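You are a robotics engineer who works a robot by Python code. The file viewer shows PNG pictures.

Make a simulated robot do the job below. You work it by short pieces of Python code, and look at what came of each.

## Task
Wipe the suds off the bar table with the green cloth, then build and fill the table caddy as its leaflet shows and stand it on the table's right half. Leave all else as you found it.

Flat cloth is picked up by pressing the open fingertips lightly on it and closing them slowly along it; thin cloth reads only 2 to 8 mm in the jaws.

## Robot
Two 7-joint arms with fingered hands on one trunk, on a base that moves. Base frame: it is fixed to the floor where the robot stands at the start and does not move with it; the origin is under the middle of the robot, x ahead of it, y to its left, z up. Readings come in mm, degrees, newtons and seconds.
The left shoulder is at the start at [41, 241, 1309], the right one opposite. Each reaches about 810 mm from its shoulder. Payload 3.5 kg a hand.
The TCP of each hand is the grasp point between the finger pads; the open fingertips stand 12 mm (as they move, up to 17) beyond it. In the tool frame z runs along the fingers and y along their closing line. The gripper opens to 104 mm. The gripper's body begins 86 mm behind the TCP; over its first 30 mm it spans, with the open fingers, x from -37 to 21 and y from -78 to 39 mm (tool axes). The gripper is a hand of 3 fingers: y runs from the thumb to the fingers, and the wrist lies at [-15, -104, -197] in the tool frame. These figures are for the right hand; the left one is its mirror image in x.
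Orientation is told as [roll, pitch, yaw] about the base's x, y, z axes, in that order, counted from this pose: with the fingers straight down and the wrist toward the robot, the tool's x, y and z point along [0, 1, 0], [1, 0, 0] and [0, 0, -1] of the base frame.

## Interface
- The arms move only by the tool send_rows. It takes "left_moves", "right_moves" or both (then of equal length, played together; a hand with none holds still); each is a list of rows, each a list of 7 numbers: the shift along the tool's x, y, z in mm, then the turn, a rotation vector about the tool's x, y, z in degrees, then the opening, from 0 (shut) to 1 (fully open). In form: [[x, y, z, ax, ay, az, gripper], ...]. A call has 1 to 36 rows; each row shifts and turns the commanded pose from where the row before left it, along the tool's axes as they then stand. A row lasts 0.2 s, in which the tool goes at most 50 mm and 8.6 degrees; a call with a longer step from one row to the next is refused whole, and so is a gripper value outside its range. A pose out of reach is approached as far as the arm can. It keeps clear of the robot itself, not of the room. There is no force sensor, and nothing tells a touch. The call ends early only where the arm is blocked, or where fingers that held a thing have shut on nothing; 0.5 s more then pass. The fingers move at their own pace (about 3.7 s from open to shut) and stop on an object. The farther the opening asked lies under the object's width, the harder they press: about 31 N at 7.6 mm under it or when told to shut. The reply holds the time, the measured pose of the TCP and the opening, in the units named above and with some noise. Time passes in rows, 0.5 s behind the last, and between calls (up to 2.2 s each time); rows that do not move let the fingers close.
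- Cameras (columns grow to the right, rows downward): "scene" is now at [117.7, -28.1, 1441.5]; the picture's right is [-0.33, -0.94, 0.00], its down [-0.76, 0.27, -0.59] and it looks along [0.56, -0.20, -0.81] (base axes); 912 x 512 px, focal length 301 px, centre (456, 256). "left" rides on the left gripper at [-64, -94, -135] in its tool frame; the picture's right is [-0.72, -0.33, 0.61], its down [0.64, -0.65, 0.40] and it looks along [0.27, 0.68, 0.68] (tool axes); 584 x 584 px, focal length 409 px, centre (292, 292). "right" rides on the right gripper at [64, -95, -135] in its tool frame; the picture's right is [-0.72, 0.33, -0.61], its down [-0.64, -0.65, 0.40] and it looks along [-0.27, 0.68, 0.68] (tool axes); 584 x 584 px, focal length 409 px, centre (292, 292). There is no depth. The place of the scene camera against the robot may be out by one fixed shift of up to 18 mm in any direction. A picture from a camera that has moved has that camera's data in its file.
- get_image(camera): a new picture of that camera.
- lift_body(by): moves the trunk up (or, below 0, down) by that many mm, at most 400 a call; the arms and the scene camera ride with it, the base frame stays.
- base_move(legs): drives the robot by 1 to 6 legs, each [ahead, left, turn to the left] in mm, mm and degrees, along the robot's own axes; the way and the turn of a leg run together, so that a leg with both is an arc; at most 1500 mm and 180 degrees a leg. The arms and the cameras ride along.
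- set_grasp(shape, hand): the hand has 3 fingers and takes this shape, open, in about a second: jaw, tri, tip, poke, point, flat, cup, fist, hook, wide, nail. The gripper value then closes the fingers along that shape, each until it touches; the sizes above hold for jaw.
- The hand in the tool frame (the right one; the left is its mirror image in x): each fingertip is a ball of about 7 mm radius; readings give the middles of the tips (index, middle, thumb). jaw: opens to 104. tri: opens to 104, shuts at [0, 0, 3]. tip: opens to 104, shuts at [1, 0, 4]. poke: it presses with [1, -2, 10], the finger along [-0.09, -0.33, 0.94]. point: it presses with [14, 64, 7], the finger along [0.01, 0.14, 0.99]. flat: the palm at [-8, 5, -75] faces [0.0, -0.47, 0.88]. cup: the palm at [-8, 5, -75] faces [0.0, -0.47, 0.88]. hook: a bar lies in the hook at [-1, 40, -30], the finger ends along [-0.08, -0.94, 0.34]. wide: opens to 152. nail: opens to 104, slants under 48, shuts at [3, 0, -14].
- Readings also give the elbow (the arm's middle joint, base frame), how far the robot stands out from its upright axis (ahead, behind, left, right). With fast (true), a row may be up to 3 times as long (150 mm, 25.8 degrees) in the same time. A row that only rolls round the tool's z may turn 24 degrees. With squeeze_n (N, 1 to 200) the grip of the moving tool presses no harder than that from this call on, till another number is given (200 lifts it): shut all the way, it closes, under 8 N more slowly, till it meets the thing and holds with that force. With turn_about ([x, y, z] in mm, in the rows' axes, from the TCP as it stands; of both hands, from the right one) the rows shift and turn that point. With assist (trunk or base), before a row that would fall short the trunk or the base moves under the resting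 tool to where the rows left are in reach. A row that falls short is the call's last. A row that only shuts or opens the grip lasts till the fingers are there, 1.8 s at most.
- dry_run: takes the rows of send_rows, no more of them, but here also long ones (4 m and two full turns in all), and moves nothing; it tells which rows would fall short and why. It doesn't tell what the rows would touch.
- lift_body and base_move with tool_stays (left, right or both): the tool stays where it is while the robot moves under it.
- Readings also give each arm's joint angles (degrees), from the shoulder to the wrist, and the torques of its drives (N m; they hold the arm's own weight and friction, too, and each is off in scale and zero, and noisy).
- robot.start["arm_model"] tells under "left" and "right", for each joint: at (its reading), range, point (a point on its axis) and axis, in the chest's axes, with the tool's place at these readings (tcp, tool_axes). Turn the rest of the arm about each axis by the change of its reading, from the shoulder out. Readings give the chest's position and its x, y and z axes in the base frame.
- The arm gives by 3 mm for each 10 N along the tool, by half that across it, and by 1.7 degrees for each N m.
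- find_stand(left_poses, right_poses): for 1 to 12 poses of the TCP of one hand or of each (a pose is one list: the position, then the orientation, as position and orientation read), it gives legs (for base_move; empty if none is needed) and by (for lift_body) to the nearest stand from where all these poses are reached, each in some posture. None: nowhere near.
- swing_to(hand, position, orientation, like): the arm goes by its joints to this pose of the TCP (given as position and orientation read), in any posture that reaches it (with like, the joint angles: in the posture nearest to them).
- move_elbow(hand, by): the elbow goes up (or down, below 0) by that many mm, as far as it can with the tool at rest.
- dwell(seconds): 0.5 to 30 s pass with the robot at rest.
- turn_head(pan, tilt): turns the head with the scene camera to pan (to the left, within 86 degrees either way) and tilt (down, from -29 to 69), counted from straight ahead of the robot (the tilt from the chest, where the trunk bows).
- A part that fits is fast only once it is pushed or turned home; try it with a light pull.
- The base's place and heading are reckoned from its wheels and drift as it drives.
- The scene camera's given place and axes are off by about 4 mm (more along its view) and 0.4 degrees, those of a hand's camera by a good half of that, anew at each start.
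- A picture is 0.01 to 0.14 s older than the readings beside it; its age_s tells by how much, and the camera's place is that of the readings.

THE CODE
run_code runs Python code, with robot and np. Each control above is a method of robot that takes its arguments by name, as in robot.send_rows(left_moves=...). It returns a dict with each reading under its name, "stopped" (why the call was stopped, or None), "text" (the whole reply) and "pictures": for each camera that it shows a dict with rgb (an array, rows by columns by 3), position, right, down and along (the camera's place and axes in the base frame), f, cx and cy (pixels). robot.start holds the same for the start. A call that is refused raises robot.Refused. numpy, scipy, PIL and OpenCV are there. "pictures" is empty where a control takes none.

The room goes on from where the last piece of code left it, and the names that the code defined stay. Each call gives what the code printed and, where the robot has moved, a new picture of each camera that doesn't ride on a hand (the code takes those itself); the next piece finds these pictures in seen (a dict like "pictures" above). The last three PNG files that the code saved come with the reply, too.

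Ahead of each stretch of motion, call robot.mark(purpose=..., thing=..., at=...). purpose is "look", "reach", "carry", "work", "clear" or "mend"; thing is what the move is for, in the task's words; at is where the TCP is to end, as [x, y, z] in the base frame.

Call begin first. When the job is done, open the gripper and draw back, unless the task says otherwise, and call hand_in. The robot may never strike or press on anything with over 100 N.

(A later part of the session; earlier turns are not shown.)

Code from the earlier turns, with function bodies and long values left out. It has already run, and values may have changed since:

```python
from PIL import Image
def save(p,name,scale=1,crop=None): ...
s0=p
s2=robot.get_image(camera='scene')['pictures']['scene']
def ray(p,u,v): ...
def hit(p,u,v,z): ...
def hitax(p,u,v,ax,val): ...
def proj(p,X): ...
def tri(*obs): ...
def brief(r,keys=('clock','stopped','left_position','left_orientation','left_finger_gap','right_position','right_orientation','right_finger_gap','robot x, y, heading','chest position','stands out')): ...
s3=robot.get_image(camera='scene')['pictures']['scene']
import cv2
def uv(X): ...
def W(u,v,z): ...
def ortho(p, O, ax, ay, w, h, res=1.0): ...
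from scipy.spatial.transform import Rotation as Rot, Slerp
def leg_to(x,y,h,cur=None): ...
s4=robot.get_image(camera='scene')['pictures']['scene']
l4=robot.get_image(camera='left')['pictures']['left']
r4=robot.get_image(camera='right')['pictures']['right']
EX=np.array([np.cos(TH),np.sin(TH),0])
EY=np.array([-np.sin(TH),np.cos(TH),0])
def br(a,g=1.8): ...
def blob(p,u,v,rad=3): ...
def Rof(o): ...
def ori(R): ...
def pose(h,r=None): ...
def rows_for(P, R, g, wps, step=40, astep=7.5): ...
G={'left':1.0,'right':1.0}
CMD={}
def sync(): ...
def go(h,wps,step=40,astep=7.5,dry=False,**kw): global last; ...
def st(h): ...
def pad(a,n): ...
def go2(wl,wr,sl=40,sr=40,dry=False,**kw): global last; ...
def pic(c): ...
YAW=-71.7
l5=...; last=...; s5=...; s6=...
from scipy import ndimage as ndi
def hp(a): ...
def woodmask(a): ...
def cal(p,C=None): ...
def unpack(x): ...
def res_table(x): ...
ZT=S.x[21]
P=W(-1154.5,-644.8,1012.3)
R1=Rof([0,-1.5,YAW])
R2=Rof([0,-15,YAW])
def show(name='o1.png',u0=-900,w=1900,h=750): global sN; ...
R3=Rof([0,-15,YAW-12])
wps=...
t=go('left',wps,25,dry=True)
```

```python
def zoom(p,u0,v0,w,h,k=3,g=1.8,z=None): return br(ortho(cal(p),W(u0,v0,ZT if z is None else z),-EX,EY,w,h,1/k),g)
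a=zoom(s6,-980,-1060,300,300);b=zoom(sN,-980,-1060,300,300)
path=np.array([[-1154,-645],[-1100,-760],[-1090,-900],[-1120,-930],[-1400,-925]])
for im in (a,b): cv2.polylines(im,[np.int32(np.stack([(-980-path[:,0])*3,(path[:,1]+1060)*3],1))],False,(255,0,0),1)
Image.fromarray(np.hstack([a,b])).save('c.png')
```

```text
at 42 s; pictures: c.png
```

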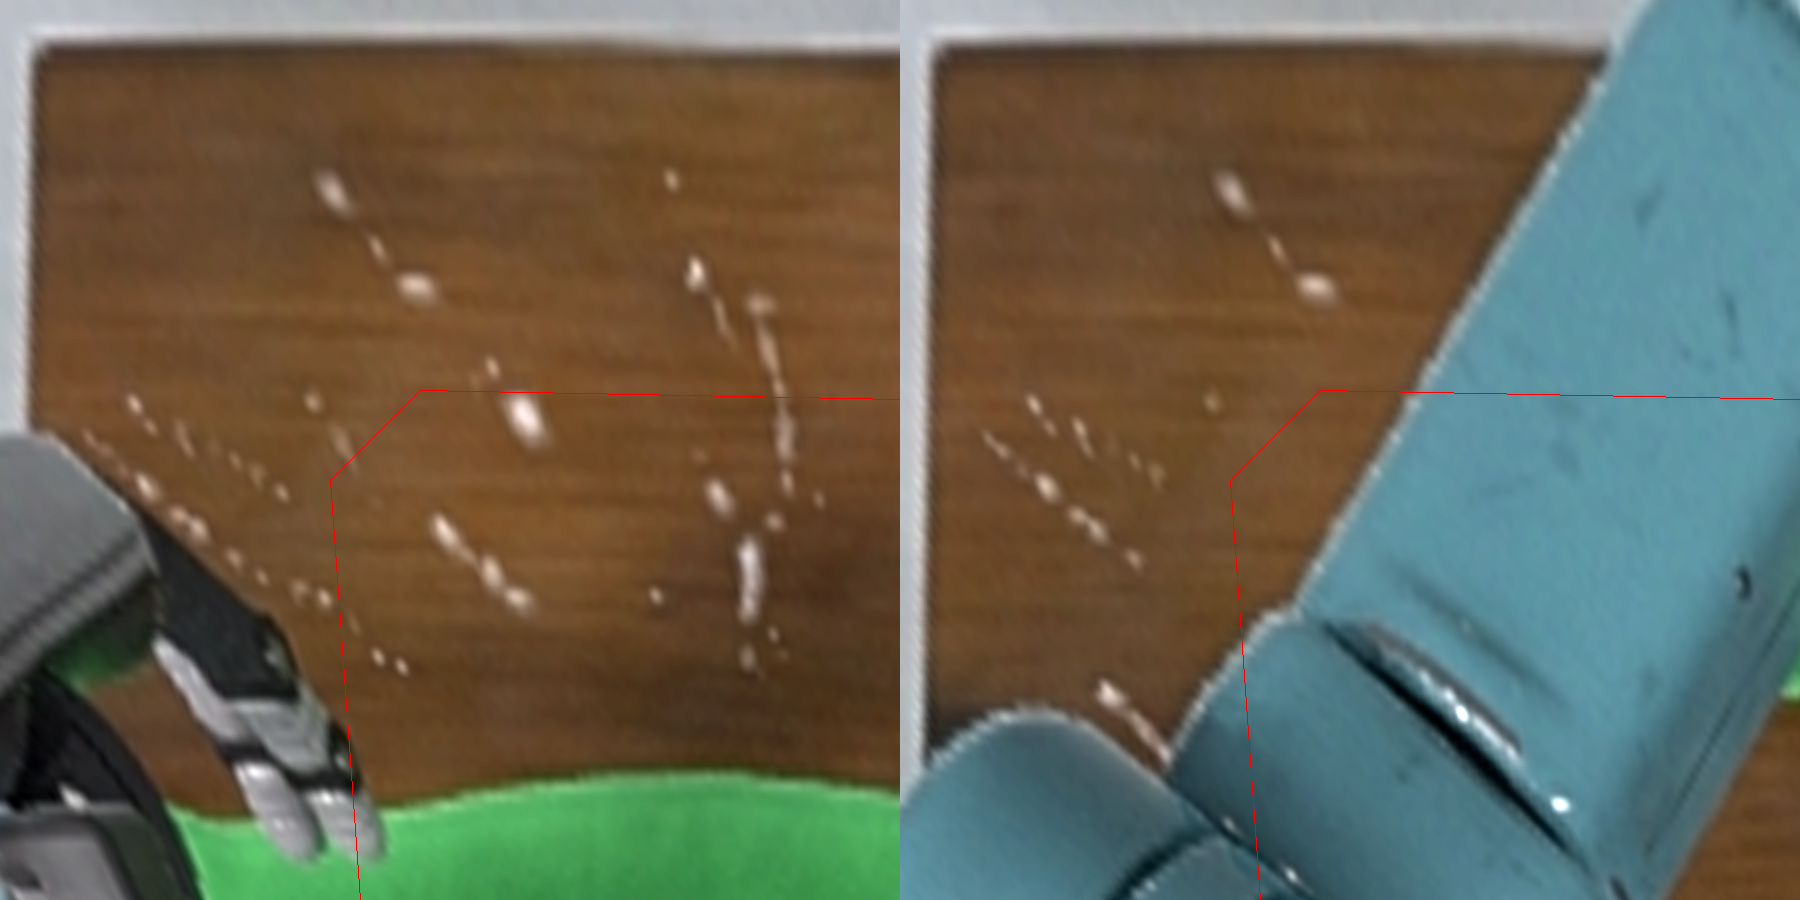

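```python
for z in (100,250,400):
    print(z,[hit(s0,u,v,z)[:2] for u,v in [(345,510),(375,484),(407,467),(425,447),(450,440),(482,445),(530,443),(570,440),(602,428)]])
for v in (-990,-1015):
  for pit in (-20,-30):
    for u in (-1100,-1200,-1430):
        print(v,pit,u,go('left',[(W(u,v,1009),Rof([0,pit,YAW+(u+1185)*0.05]),0)],2000,100,dry=True).split('\n')[0][:200])
print(last['chest position'],uv(last['chest position']),last['chest axes'])
def drops(p,thr=5,u0=-900,w=2000):
    a=ortho(cal(p),W(u0,-1200,ZT),-EX,EY,w,750);h=hp(a)
    b=cv2.medianBlur(a,31).astype(float);m=(b[...,0]>b[...,2]*1.3+2)&(b[...,0]>b[...,1]*1.08)
    m=ndi.minimum_filter(m,13);m[600:]=False
    return (h>thr)&m,m
acc=np.zeros((750,2000),bool)
for p in (s4,s5,s6,l4,l5,r4): acc|=drops(p,4.5)[0]
base=br(ortho(cal(s5),W(-900,-1200,ZT),-EX,EY,2000,750));im=base.copy();im[acc]=(255,255,0)
Image.fromarray(im[:,:1900]).save('c.png')
```

```text
100 [array([158.8, 359.4]), array([195.4, 249.9]), array([206.1, 130.7]), array([243.9,  51.7]), array([234.1, -44.6]), array([ 178.7, -153.8]), array([ 124.3, -328.4]), array([  82.5, -477.2]), array([  76. , -616.8])]
250 [array([154.2, 316. ]), array([186.7, 218.8]), array([196.2, 112.9]), array([229.8,  42.8]), array([221.1, -42.7]), array([ 171.8, -139.8]), array([ 123.6, -294.9]), array([  86.4, -427. ]), array([  80.7, -550.9])]
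400 [array([149.6, 272.7]), array([178.1, 187.7]), array([186.3,  95.2]), array([215.7,  33.9]), array([208.1, -40.9]), array([ 165. , -125.7]), array([ 122.8, -261.3]), array([  90.4, -376.8]), array([  85.3, -485.1])]
-990 -20 -1100 left hand would fall short: row 1 (row 1: the arm is stretched; short by 55.0 mm and 3.0 degrees; the last pose is in reach with the trunk moved by -150.0 mm; with assist the robot looks for a place f
-990 -20 -1200 left hand would fall short: row 1 (row 1: the arm is stretched; short by 34.0 mm and 2.0 degrees; the last pose is in reach with the trunk moved by -150.0 mm; with assist the robot looks for a place f
-990 -20 -1430 left hand would fall short: row 1 (row 1: the arm is stretched; short by 57.0 mm and 4.0 degrees; the last pose is in reach with the trunk moved by -150.0 mm; with assist the robot looks for a place f
-990 -30 -1100 left hand would fall short: row 1 (row 1: the arm is stretched; short by 11.0 mm and 1.0 degrees; the last pose is in reach with the trunk moved by -100.0 mm; with assist the robot looks for a place f
-990 -30 -1200 every row is in reach
-990 -30 -1430 left hand would fall short: row 1 (row 1: the arm is stretched; short by 50.0 mm and 10.0 degrees; the last pose is in reach with the trunk moved by -200.0 mm; with assist the robot looks for a place 
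-1015 -20 -1100 left hand would fall short: row 1 (row 1: the arm is stretched; short by 137.0 mm and 7.0 degrees; the last pose is in reach with the trunk moved by -100.0 mm; with assist the robot looks for a place 
-1015 -20 -1200 left hand would fall short: row 1 (row 1: the arm is stretched; short by 118.0 mm and 7.0 degrees; the last pose is in reach with the trunk moved by -200.0 mm; with assist the robot looks for a place 
-1015 -20 -1430 left hand would fall short: row 1 (row 1: the arm is stretched; short by 81.0 mm and 5.0 degrees; the last pose is in reach with the trunk moved by -200.0 mm; with assist the robot looks for a place f
-1015 -30 -1100 left hand would fall short: row 1 (row 1: the arm is stretched; short by 90.0 mm and 6.0 degrees; the last pose is in reach with the trunk moved by -150.0 mm; with assist the robot looks for a place f
-1015 -30 -1200 left hand would fall short: row 1 (row 1: the arm is stretched; short by 78.0 mm and 7.0 degrees; the last pose is in reach with the trunk moved by -150.0 mm; with assist the robot looks for a place f
-1015 -30 -1430 left hand would fall short: row 1 (row 1: the arm is stretched; short by 76.0 mm and 12.0 degrees; the last pose is in reach with the trunk moved by -250.0 mm; with assist the robot looks for a place 
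[-1277.9, -677.6, 1340.4] [-1426.   -242.1  1340.4] [[0.3173, -0.9473, -0.0449], [0.9482, 0.3176, -0.0003], [0.0146, -0.0425, 0.999]]
at 42 s; pictures: scene, c.png
```

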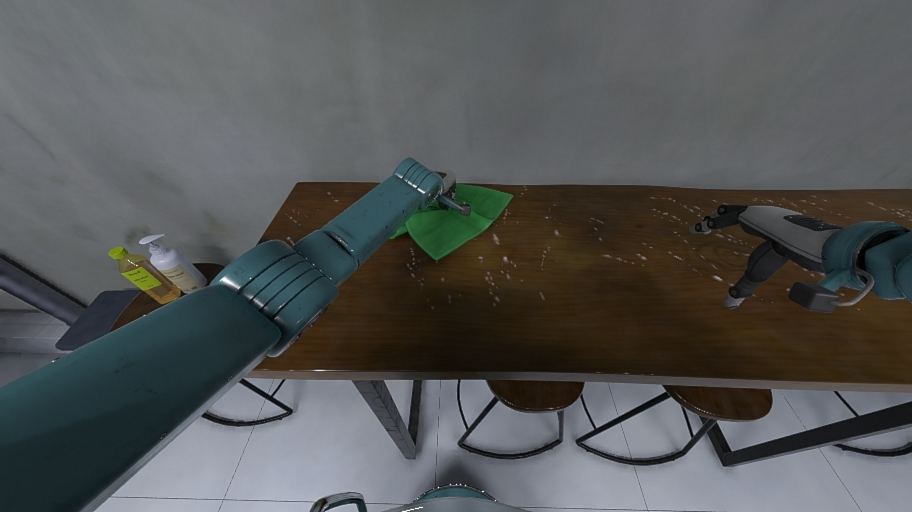

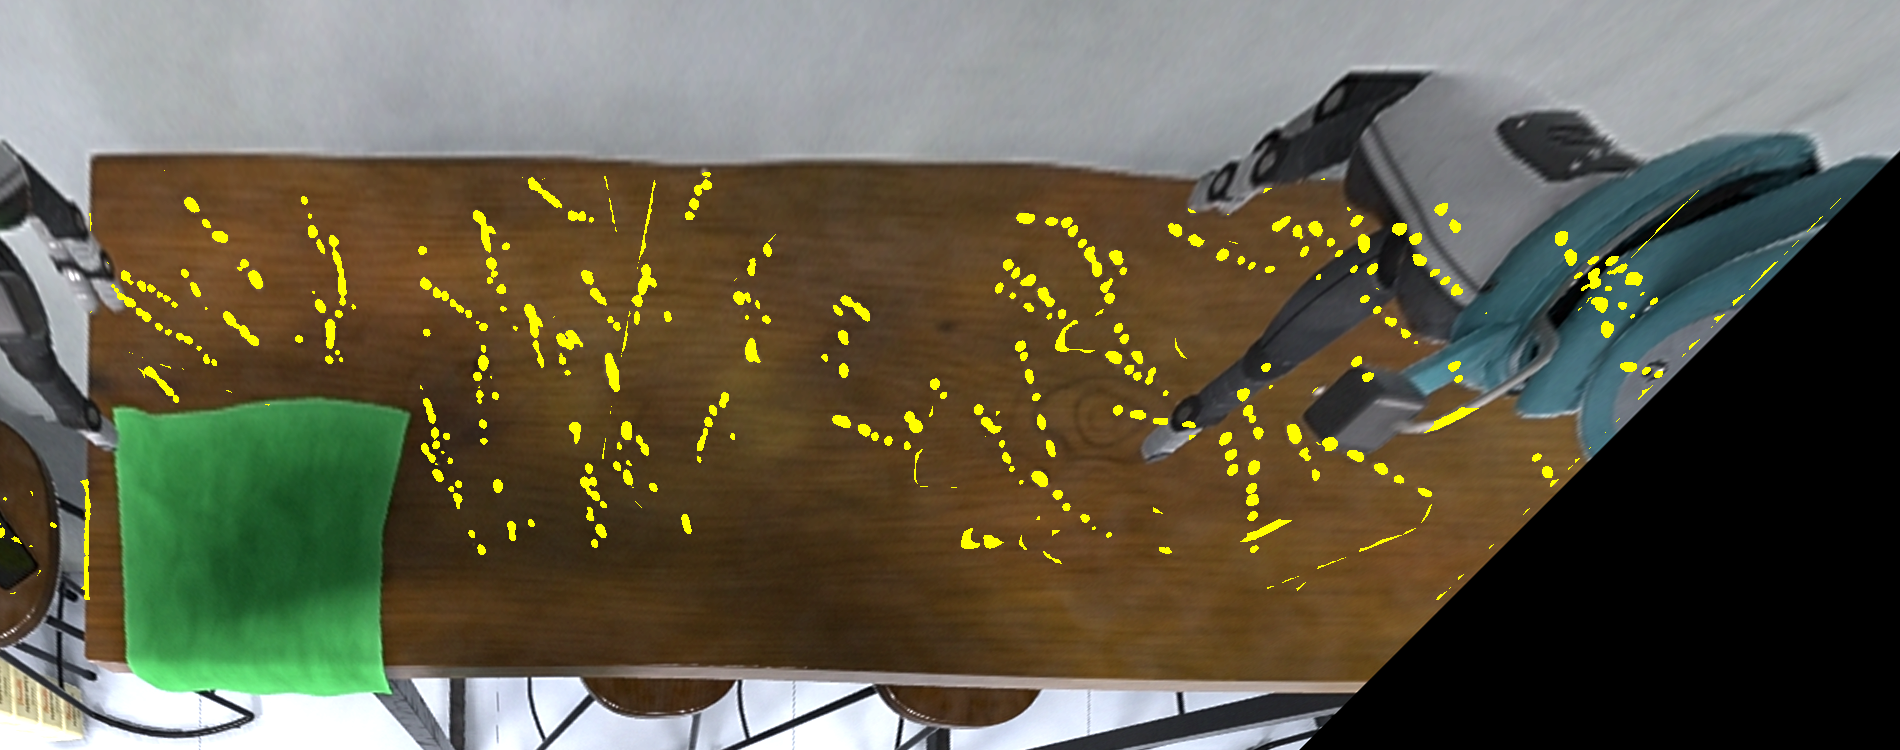

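```python
def lanes(mask,x0,x1,sp=34,up=True,marg=7):
    ys,xs=np.nonzero(mask);k=(xs>=x0)&(xs<x1);xs,ys=xs[k],ys[k]
    L=[];x=xs.min()
    while True:
        k=(xs>=x)&(xs<x+sp)
        L.append([(xs[k].min()+xs[k].max())/2,ys[k].min()-marg,ys[k].max()+marg])
        rest=xs[xs>=x+sp]
        if len(rest)==0:break
        x=rest.min()
    pts=[]
    for x,a,b in L:
        a=max(a,184)
        pts+= [(x,b),(x,a)] if up else [(x,a),(x,b)];up=not up
    return np.array(pts)
def cover(pts,mask):
    im=np.ones(mask.shape,np.uint8);cv2.polylines(im,[np.int32(np.round(pts))],False,0,1)
    return ndi.distance_transform_edt(im)
acc=np.zeros((750,2000),bool)
for p in (s5,s6,l4): acc|=drops(p,4.5)[0]
accE=ndi.binary_erosion(acc,iterations=1)
p1=np.vstack([[500,275],lanes(accE,415,790,up=False)]);print(p1,np.linalg.norm(np.diff(p1,axis=0),axis=1).sum())
im=base.copy();im[accE]=(255,255,0);cv2.polylines(im,[np.int32(p1)],False,(255,0,0),1);Image.fromarray(im[100:650,300:1100]).resize((1600,1100)).save('c.png')
def as_if(wps,newbase):
    cx,cy,ch=last['robot x, y, heading'];Rz=Rot.from_euler('z',ch-newbase[2],degrees=True).as_matrix()
    return [(Rz@(np.array(w[0])-[newbase[0],newbase[1],0])+[cx,cy,0],Rz@w[1],*w[2:]) for w in wps]
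ZW=1009.0
def wipe_wps(pts,yaw=YAW-20):
    return [(W(-900-x,-1200+y,ZW),Rof([0,-13,yaw]),0) for x,y in pts]
for bu,bv,bh in [(-1670,-215,-28),(-1640,-222,-30),(-1600,-222,-32)]:
    nb=[*W(bu,bv,0)[:2],YAW+bh]
    print(bu,bv,bh,go('left',as_if(wipe_wps(p1),nb),2000,100,dry=True).split('\n')[0])
```

```text
[[500.  275. ]
 [435.5 240. ]
 [435.5 497. ]
 [469.5 560. ]
 [469.5 205. ]
 [501.5 220. ]
 [501.5 546. ]
 [541.5 532. ]
 [541.5 184. ]
 [575.5 197. ]
 [575.5 526. ]
 [609.5 553. ]
 [609.5 282. ]
 [641.  258. ]
 [641.  496. ]
 [681.5 539. ]
 [681.5 184. ]
 [715.5 184. ]
 [715.5 466. ]
 [749.5 444. ]
 [749.5 238. ]
 [768.5 238. ]
 [768.5 326. ]] 3549.6788620563125
Traceback (most recent call last):
  File "code20", line 32, in <module>
    print(bu,bv,bh,go('left',as_if(wipe_wps(p1),nb),2000,100,dry=True).split('\n')[0])
                   ~~^^^^^^^^^^^^^^^^^^^^^^^^^^^^^^^^^^^^^^^^^^^^^^^^^
  File "code10", line 10, in go
    if dry: return robot.dry_run(**{h+'_moves':rows[:36]})['text']+' n=%d'%len(rows)
                   ~~~~~~~~~~~~~^^^^^^^^^^^^^^^^^^^^^^^^^^
Refused: row 21 goes too far
at 42 s; pictures: scene, c.png
```

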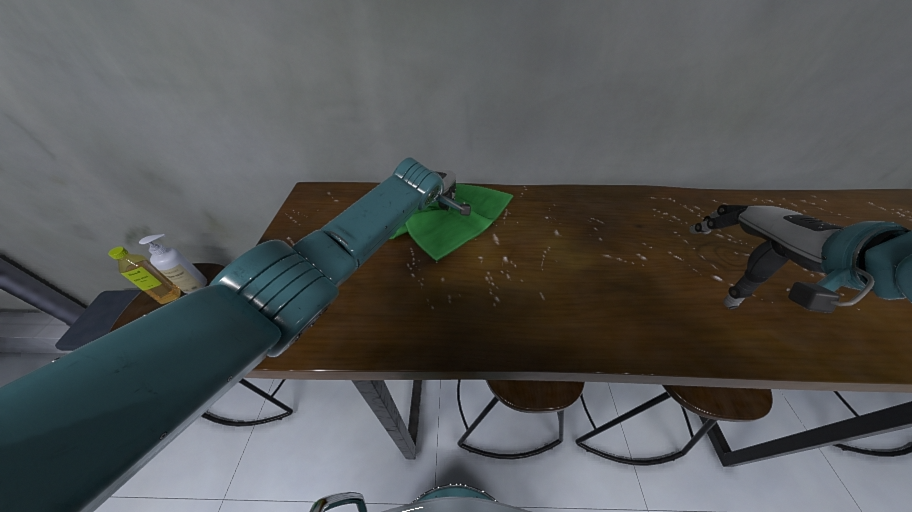

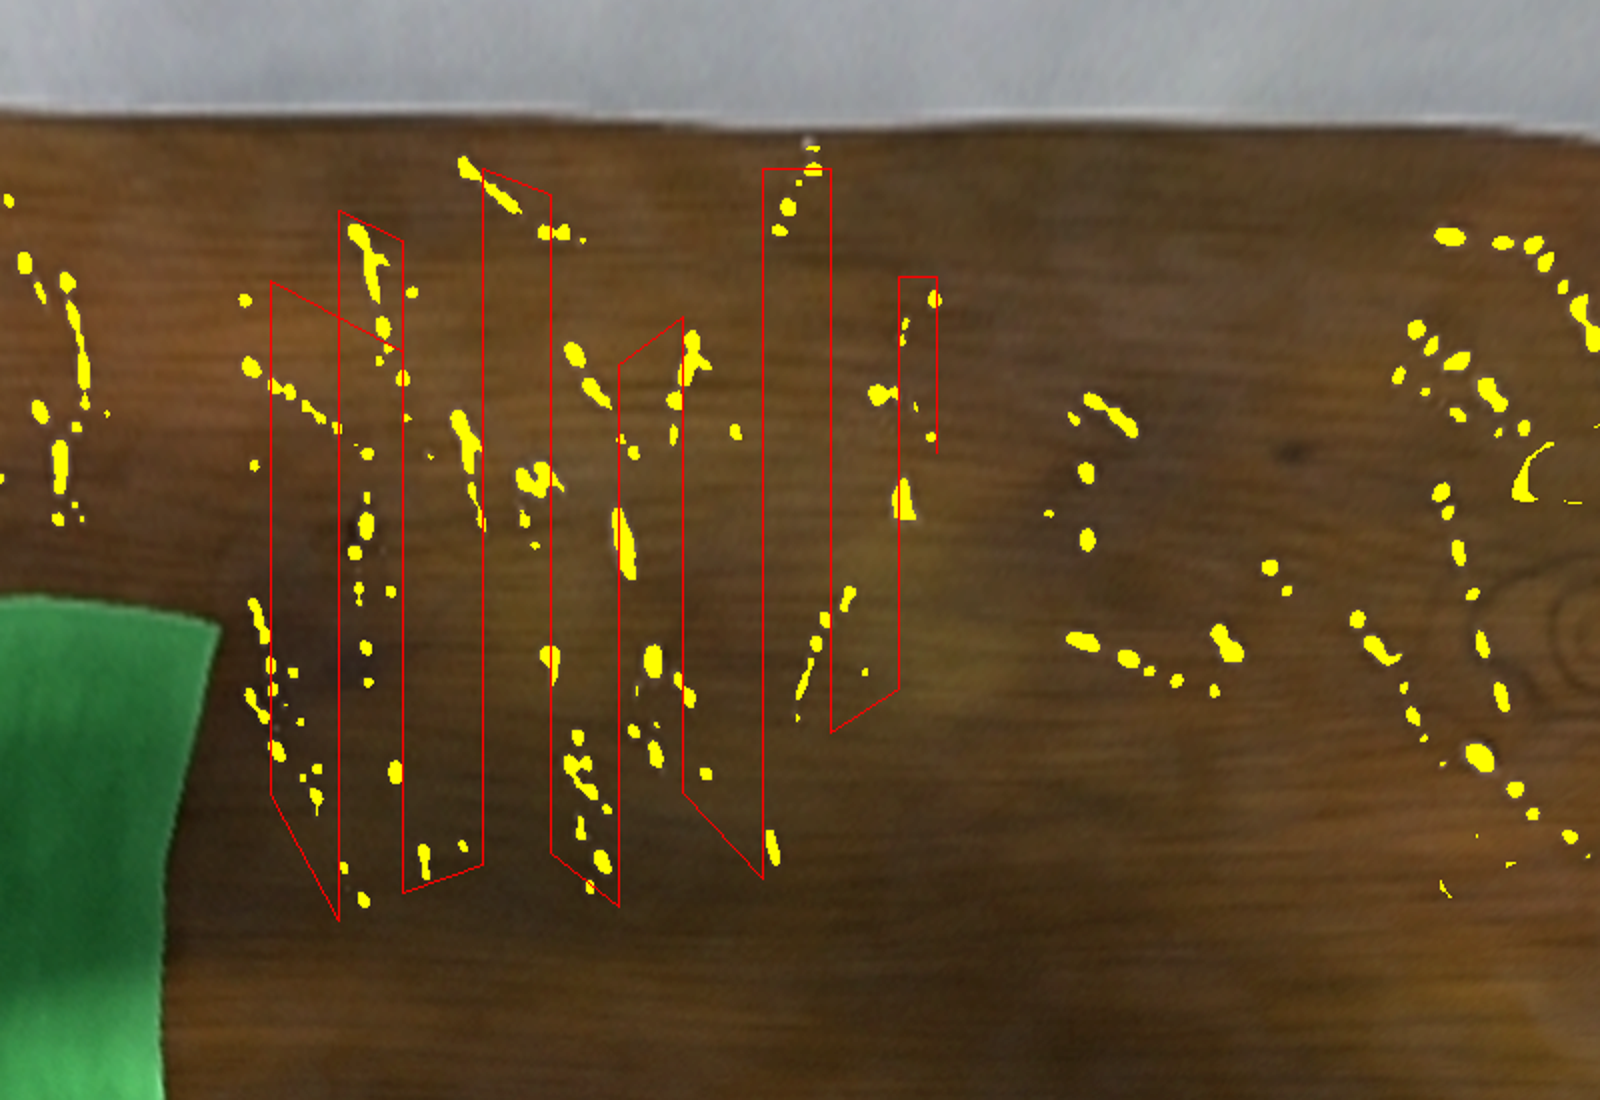

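```python
c2,c3=cal(s2),cal(s3)
print('corner',uv(hit(c2,631,219,ZT)),uv(hit(c3,163,292.5,ZT)),'wall',uv(hit(c2,585,369,0)),uv(hit(c2,665,350,0)),uv(hit(c3,208,510,0)),uv(hit(c3,245,449,0)))
for bu,bv,bh in [(-1670,-215,-28),(-1640,-222,-30),(-1600,-222,-32)]:
    nb=[*W(bu,bv,0)[:2],YAW+bh]
    for part in (p1[:12],p1[11:]):
        print(bu,bv,bh,go('left',as_if(wipe_wps(part),nb),2000,100,dry=True).split('\n')[0])
```

```text
corner [ -944.5 -1036.8  1000.8] [ -967.6 -1036.2  1000.8] wall [-1031.2 -1114.5     0. ] [-1615.1 -1120.5     0. ] [ -720.  -1098.5     0. ] [ -973.4 -1112.3     0. ]
-1670 -215 -28 left hand would fall short: row 12 (row 12: joint 4 at its end (1 is at the shoulder); short by 12.0 mm and 0.0 degrees; the last pose is in reach with the trunk moved by 50.0 mm; with assist the robot looks for a place from which the rows are in reach)
-1670 -215 -28 left hand would fall short: row 1 (row 1: joint 4 at its end (1 is at the shoulder); short by 36.0 mm and 1.0 degrees; another posture of the arm reaches the last pose; with assist the robot looks for a place from which the rows are in reach)
-1640 -222 -30 left hand would fall short: row 12 (row 12: joint 4 at its end (1 is at the shoulder); short by 34.0 mm and 0.0 degrees; the last pose is in reach with the trunk moved by 50.0 mm; with assist the robot looks for a place from which the rows are in reach)
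-1640 -222 -30 left hand would fall short: row 1, 5 (row 1: joint 4 at its end (1 is at the shoulder); short by 56.0 mm and 2.0 degrees; another posture of the arm reaches the last pose; with assist the robot looks for a place from which the rows are in reach)
-1600 -222 -32 left hand would fall short: row 7, 8, 11, 12 (row 7: joint 4 at its end (1 is at the shoulder); short by 7.0 mm and 0.0 degrees; the last pose is in reach with the trunk moved by 50.0 mm; with assist the robot looks for a place from which the rows are in reach)
-1600 -222 -32 left hand would fall short: row 1 (row 1: joint 4 at its end (1 is at the shoulder); short by 50.0 mm and 2.0 degrees; another posture of the arm reaches the last pose; with assist the robot looks for a place from which the rows are in reach)
at 42 s; pictures: scene
```

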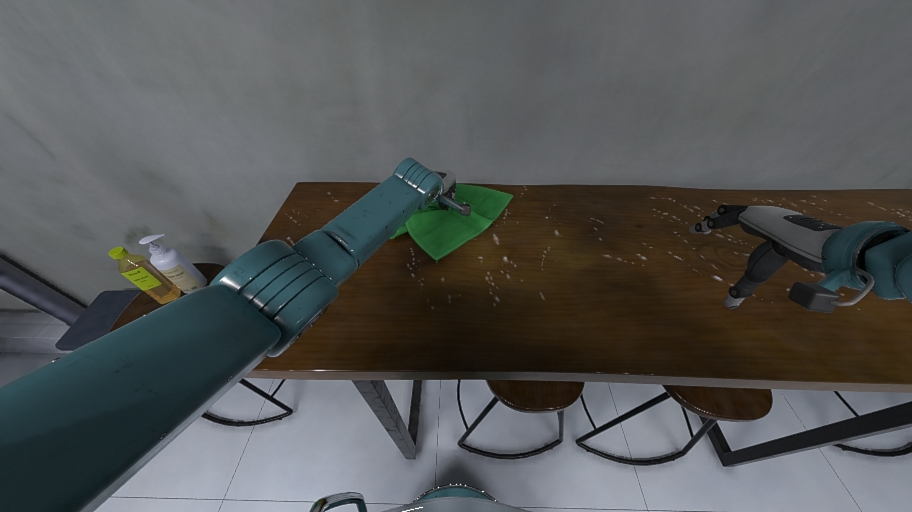

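```python
ZW=1008.6
def wipe_wps(pts,yaw=YAW-15):
    out=[]
    for x,y in pts:
        pit=np.interp(y,[200,540],[-15,-5]);dep=4.2*np.cos(np.radians(pit))+11.3*np.sin(np.radians(pit))
        out.append((W(-900-x,-1200+y,ZW+dep-1.1),Rof([0,pit,yaw]),0))
    return out
p1=np.array([[432,238],[434,490],[467,562],[468,203],[501,215],[503,548],[538,535],[536,182],[574,200],[573,530],[607,556],[607,275],[641,255],[642,496],[678,542],[678,184],[712,180],[713,468],[747,444],[744,240],[770,236],[770,330]])
nb=[*W(-1690,-215,0)[:2],YAW-26];ok=True
for part in (p1[:12],p1[11:]):
    t=go('left',as_if(wipe_wps(part),nb),2000,100,dry=True).split('\n')[0];print(t);ok&=t.startswith('every')
if ok:
    robot.mark(purpose='work',thing='wipe the suds off the bar table with the green cloth',at=list(wipe_wps(p1)[-1][0]))
    last=robot.base_move(legs=[leg_to(*nb)],tool_stays='left');brief(last);st('left')
    sync();show()
```

```text
left hand would fall short: row 11 (row 11: joint 4 at its end (1 is at the shoulder); short by 6.0 mm and 0.0 degrees; another posture of the arm reaches the last pose; with assist the robot looks for a place from which the rows are in reach)
every row is in reach
at 42 s; pictures: scene
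```

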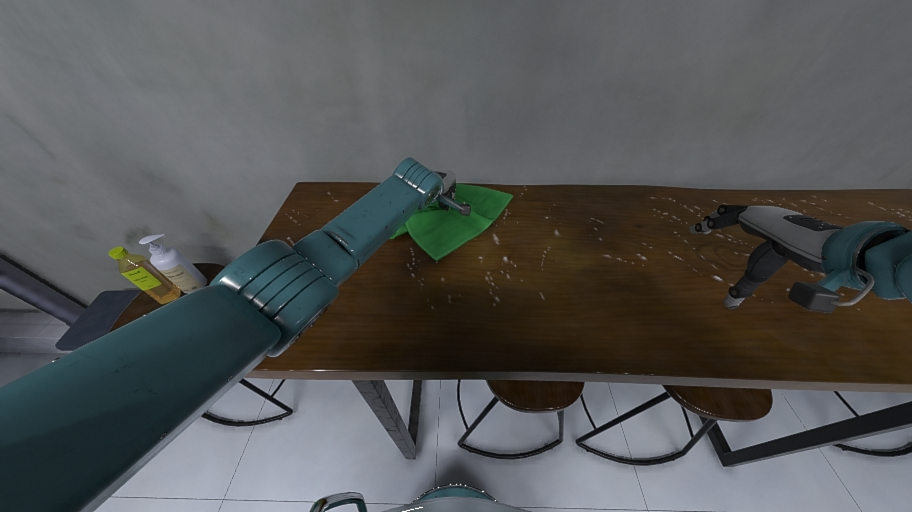

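```python
def wipe_wps(pts,yaw=YAW-15):
    out=[]
    for x,y in pts:
        pit=np.interp(y,[190,550],[-17,0]);dep=4.2*np.cos(np.radians(pit))+11.3*np.sin(np.radians(pit))
        out.append((W(-900-x,-1200+y,ZW+dep-1.1),Rof([0,pit,yaw]),0))
    return out
nb=[*W(-1690,-212,0)[:2],YAW-26];ok=True
for part in (p1[:12],p1[11:]):
    t=go('left',as_if(wipe_wps(part),nb),2000,100,dry=True).split('\n')[0];print(t);ok&=t.startswith('every')
if ok:
    robot.mark(purpose='work',thing='wipe the suds off the bar table with the green cloth',at=list(wipe_wps(p1)[-1][0]))
    last=robot.base_move(legs=[leg_to(*nb)],tool_stays='left');brief(last);st('left')
    sync();show()
```

```text
every row is in reach
every row is in reach
clock 48.0
stopped None
left_position [-1044.4, -1322.7, 1010.3]
left_orientation [0.0, -15.1, -84.4]
left_finger_gap 4.5
right_position [-1970.1, -1086.4, 1139.1]
right_orientation [-0.1, -15.1, -98.7]
right_finger_gap 103.8
robot x, y, heading [-1538.4, -732.4, -98.4]
chest position [-1540.1, -747.4, 1340.3]
stands out [551.0, 240.0, 605.0, 564.0]
left t 48.0 uv [-1406.9  -927.9  1010.3] ori [  0.  -15.1 -84.4] err [-6.9 -2.9  0.8] [-0.1 -0.2  0.7] gap 4.5 elbow [-1268.7  -521.   1219.6] 
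   q [13.8, 66.8, -16.6, 80.6, 50.5, -32.0, 22.3] tau [5.54, 9.72, 5.13, 1.81, 0.17, 0.39, -0.03]
at 48 s; pictures: scene, o1.png
```

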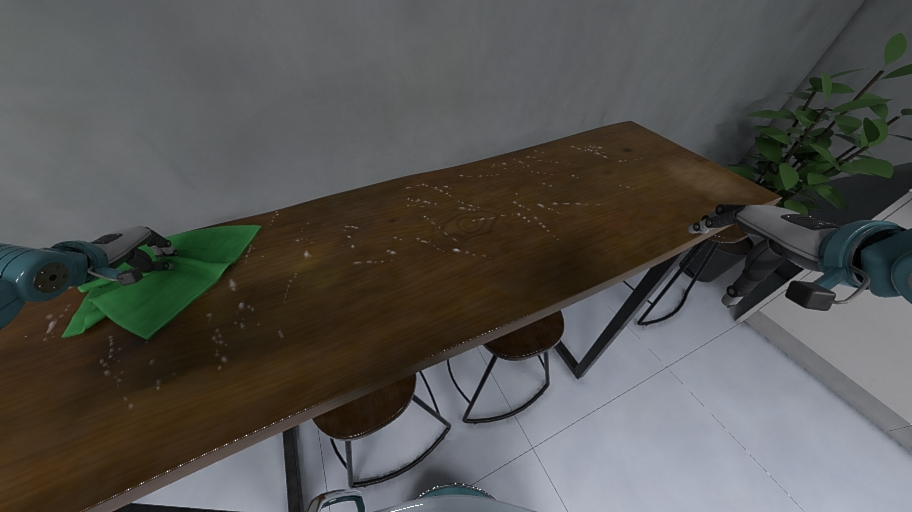

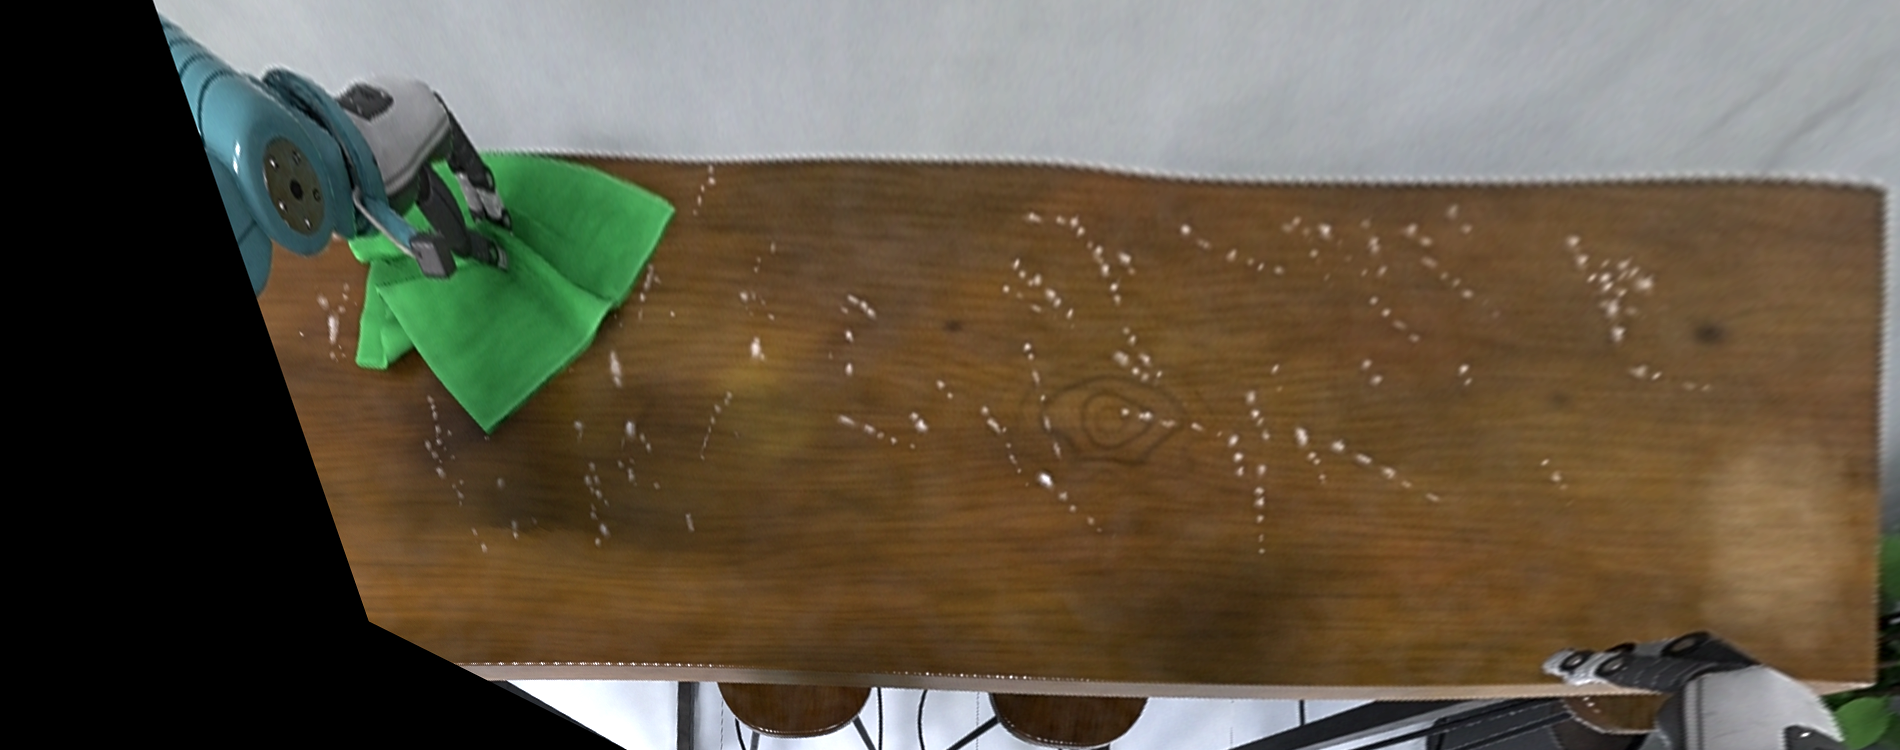

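```python
s7=sN
wps=wipe_wps(p1+[2,4])
go('left',wps,36);st('left');print(last['left_fingertips'],last['chest position'])
show();save(pic('left'),'h.png',1.5)
```

```text
left t 62.1 uv [-1530.7  -643.2  1013.4] ori [ -0.1  -0.7 -86.7] err [141.3 222.8   3.8] [ 9.5 -0.1 -0. ] gap 4.1 elbow [-1233.7  -510.3  1319.8] 
   q [36.8, 89.1, -71.7, 144.5, 17.2, -63.7, 89.3] tau [-0.89, 3.57, 0.12, 1.37, 1.1, 0.81, -0.09]
[[-6.7, 11.2, 3.7], [11.0, 7.4, 1.7], [-1.2, -1.6, 0.4]] [-1539.8, -747.6, 1339.6]
at 63 s; pictures: scene, o1.png, h.png
```

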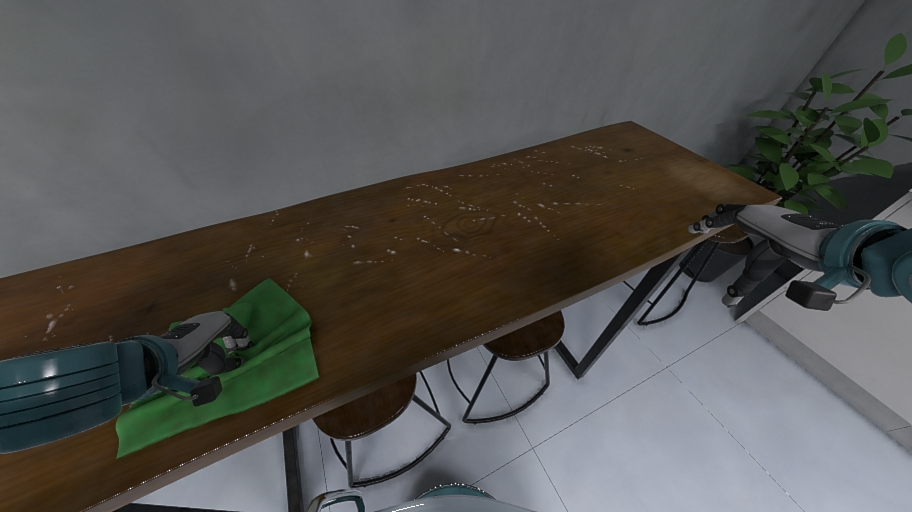

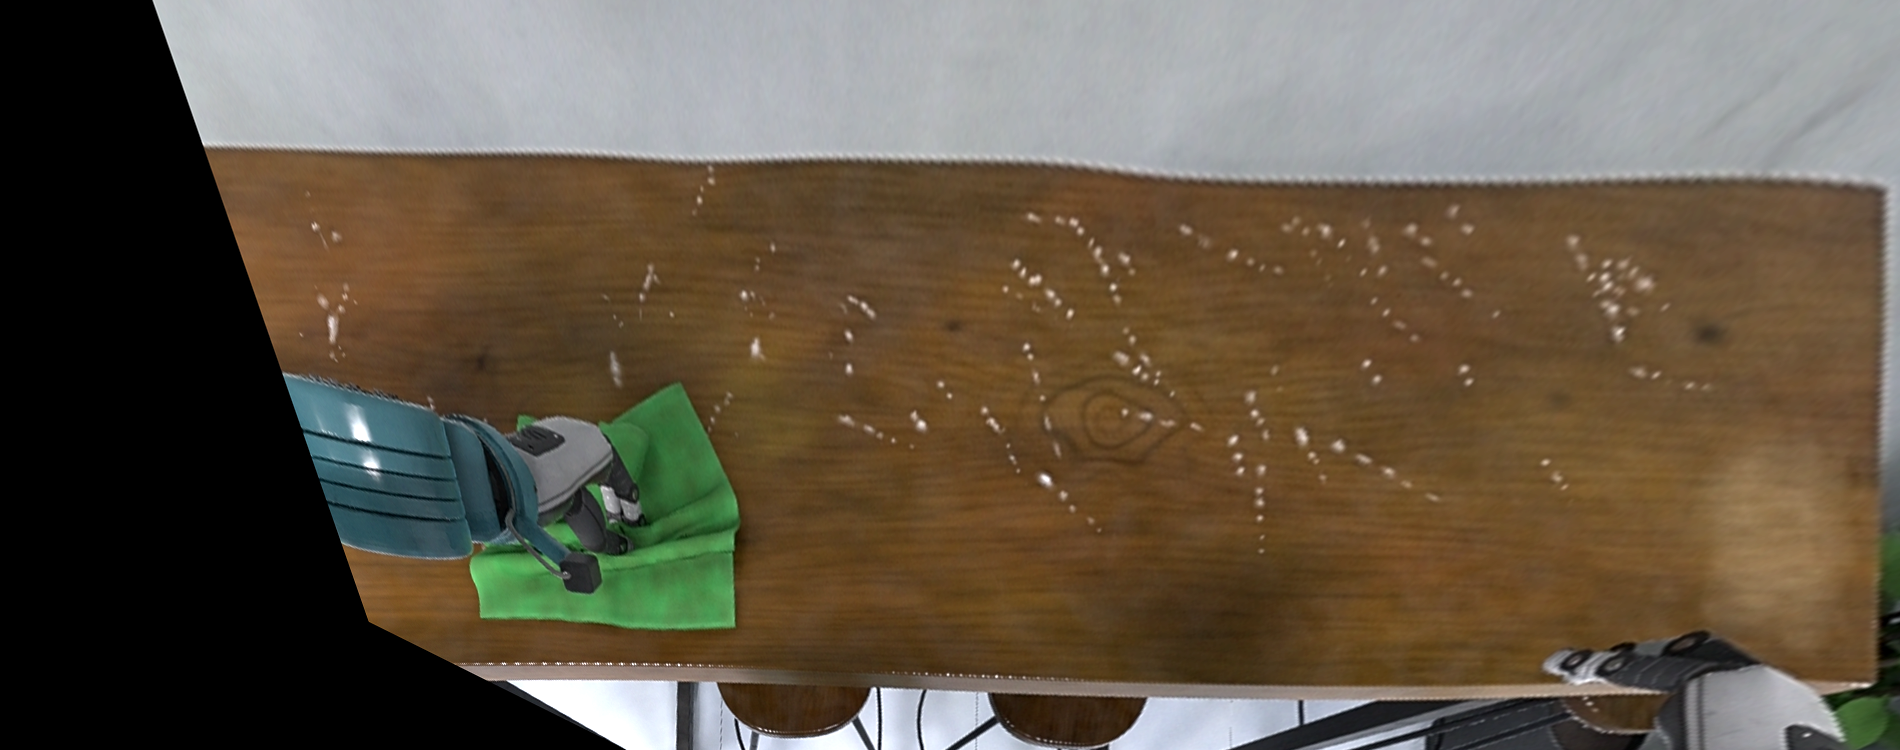

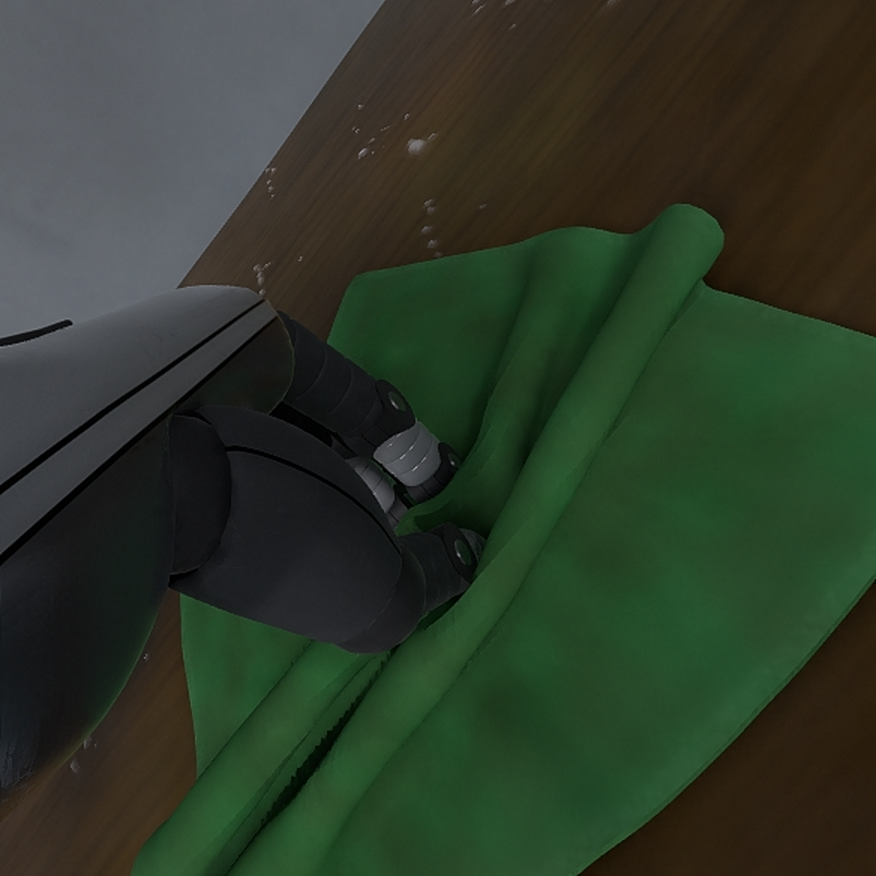

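```python
print(last['text']);print(last.keys())
```

```text
clock: 62.1
left_position: [-1251.3, -1091.3, 1013.4]
left_orientation: [-0.1, -0.7, -86.7]
left_finger_gap: 4.1
left_shape: jaw
left_fingertips: [[-6.7, 11.2, 3.7], [11.0, 7.4, 1.7], [-1.2, -1.6, 0.4]]
left_joint angles: [36.8, 89.1, -71.7, 144.5, 17.2, -63.7, 89.3]
left_joint torques: [-0.89, 3.57, 0.12, 1.37, 1.1, 0.81, -0.09]
left_elbow: [-1011.1, -871.9, 1319.8]
left hand out of reach, approached as far as the arm can: row 2 (row 2: joint 4 at its end (1 is at the shoulder); short by 27.0 mm and 1.0 degrees)
right_position: [-1970.3, -1085.4, 1139.3]
right_orientation: [-0.2, -15.1, -98.6]
right_finger_gap: 103.8
right_shape: jaw
right_fingertips: [[6.5, 58.1, 2.7], [-10.3, 59.4, 4.3], [0.2, -58.9, 1.6]]
right_joint angles: [-5.5, 52.7, 21.0, 135.9, 44.5, -75.8, 25.8]
right_joint torques: [4.11, 8.15, 4.52, 1.79, -0.26, 0.81, 0.09]
right_elbow: [-2021.5, -701.8, 1162.2]
left joints allow a turn about the tool's z of: [40.0, 0.0]
trunk travel left (down, up): [-435.0, 319.0]
robot x, y, heading: [-1538.2, -732.5, -98.4]
stands out: [482.0, 240.0, 606.0, 563.0]
chest position: [-1539.8, -747.6, 1339.6]
chest axes: [[-0.1446, -0.9885, -0.0444], [0.9895, -0.1448, 0.0001], [-0.0065, -0.044, 0.999]]
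head pan, tilt: [0.0, 48.0]
dict_keys(['stopped', 'text', 'clock', 'left_position', 'left_orientation', 'left_finger_gap', 'left_shape', 'left_fingertips', 'left_joint angles', 'left_joint torques', 'left_elbow', 'left hand out of reach, approached as far as the arm can', 'right_position', 'right_orientation', 'right_finger_gap', 'right_shape', 'right_fingertips', 'right_joint angles', 'right_joint torques', 'right_elbow', "left joints allow a turn about the tool's z of", 'trunk travel left (down, up)', 'robot x, y, heading', 'stands out', 'chest position', 'chest axes', 'head pan, tilt', 'pictures'])
at 63 s; pictures: none, as the robot has not moved
```

```python
def short(r): return [k+': '+str(r[k]) for k in r if 'out of reach' in k]
def go(h,wps,step=40,astep=7.5,dry=False,**kw):
    global last
    P,R=CMD[h]
    rows,P1,R1,g=rows_for(P,R,G[h],wps,step,astep)
    if dry: return robot.dry_run(**{h+'_moves':rows[:36]})['text'].split('\n')[0]+' n=%d'%len(rows)
    for i in range(0,len(rows),36):
        last=robot.send_rows(**{h+'_moves':rows[i:i+36]},**kw)
        if last['stopped'] or short(last):
            print('STOPPED',i,last['stopped'],short(last));CMD[h]=pose(h);G[h]=g;return False
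    CMD[h]=(P1,R1);G[h]=g
    return True
sync()
go('left',wipe_wps(np.array([[604,540],[609,279]])),36);st('left')
show()
```

```text
left t 66.6 uv [-1511.2  -917.6  1010.2] ori [ -0.5 -12.3 -86.8] err [-2.2  3.4  1.1] [ 0.5 -0.5  0.1] gap 4.1 elbow [-1295.4  -572.7  1261.9] 
   q [51.7, 69.1, -66.5, 86.6, 38.8, -34.2, 52.3] tau [1.55, 4.14, 0.7, -1.97, 0.04, -0.93, -0.18]
at 67 s; pictures: scene, o1.png
```

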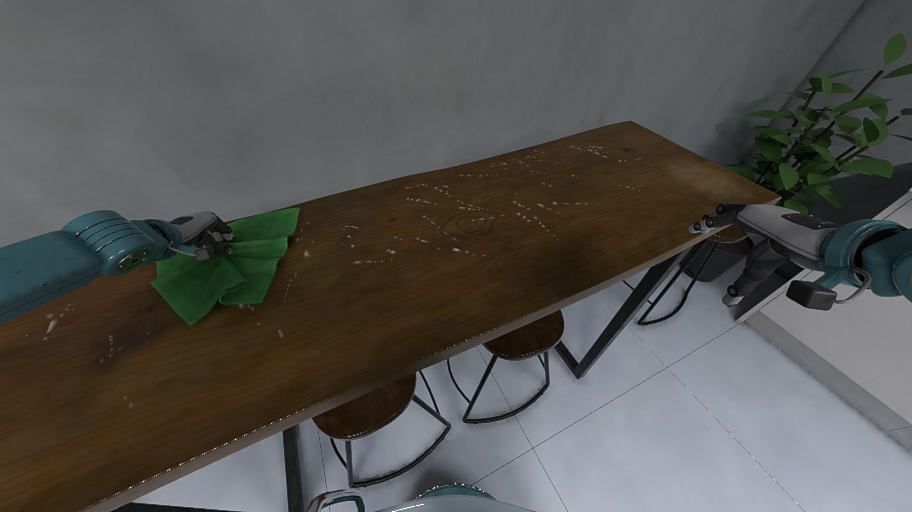

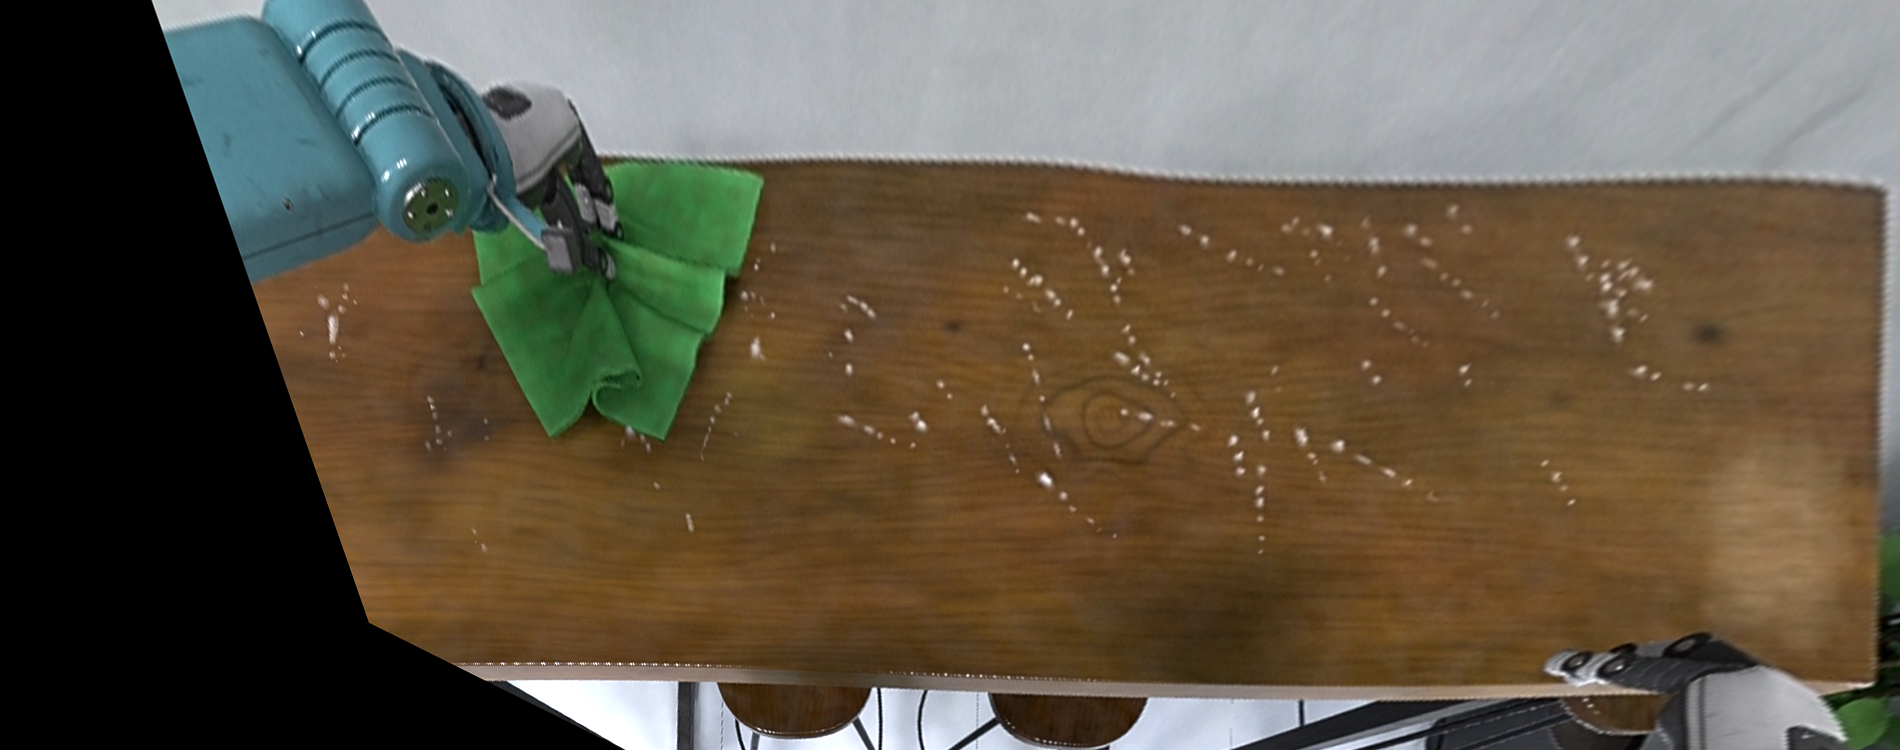

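```python
def wipe_wps(pts,yaw=YAW-15):
    out=[]
    for x,y in pts:
        pit=np.interp(y,[190,550],[-16,4]);dep=3.8*np.cos(np.radians(pit))+9*np.sin(np.radians(pit))
        out.append((W(-900-x,-1200+y,ZW+dep-1.3),Rof([0,pit,yaw]),0))
    return out
def wipe(pts,step=30,yaw=YAW-15):
    w=wipe_wps(np.array(pts,float),yaw);t=go('left',w,2000,100,dry=True);print(t)
    if not t.startswith('every'): return False
    robot.mark(purpose='work',thing='wipe the suds off the bar table with the green cloth',at=list(w[-1][0]))
    ok=go('left',w,step);st('left');return ok
wipe([[642,258],[634,380],[630,480],[660,500],[690,538],[692,500],[660,470],[660,420],[668,310],[672,270],[692,205],[704,174],[722,180],[768,240],[742,270],[742,360],[712,400],[700,466],[728,455],[750,400],[770,330],[775,285],[838,285],[876,316],[838,312],[838,375],[836,418],[880,440],[918,450],[914,415],[935,378],[955,398]])
show();save(pic('left'),'h.png',1.5)
```

```text
every row is in reach n=32
left t 83.7 uv [-1852.9  -802.3  1011.5] ori [ -0.2  -4.3 -86.6] err [ 2.1 -0.3  1.1] [ 0.1 -0.2 -0.1] gap 4.2 elbow [-1537.6  -619.6  1203.6] 
   q [63.3, 20.0, -71.0, 78.8, 23.5, -75.3, 69.9] tau [5.12, -2.08, 1.11, 1.05, 1.49, 0.19, -0.07]
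at 84 s; pictures: scene, o1.png, h.png
```

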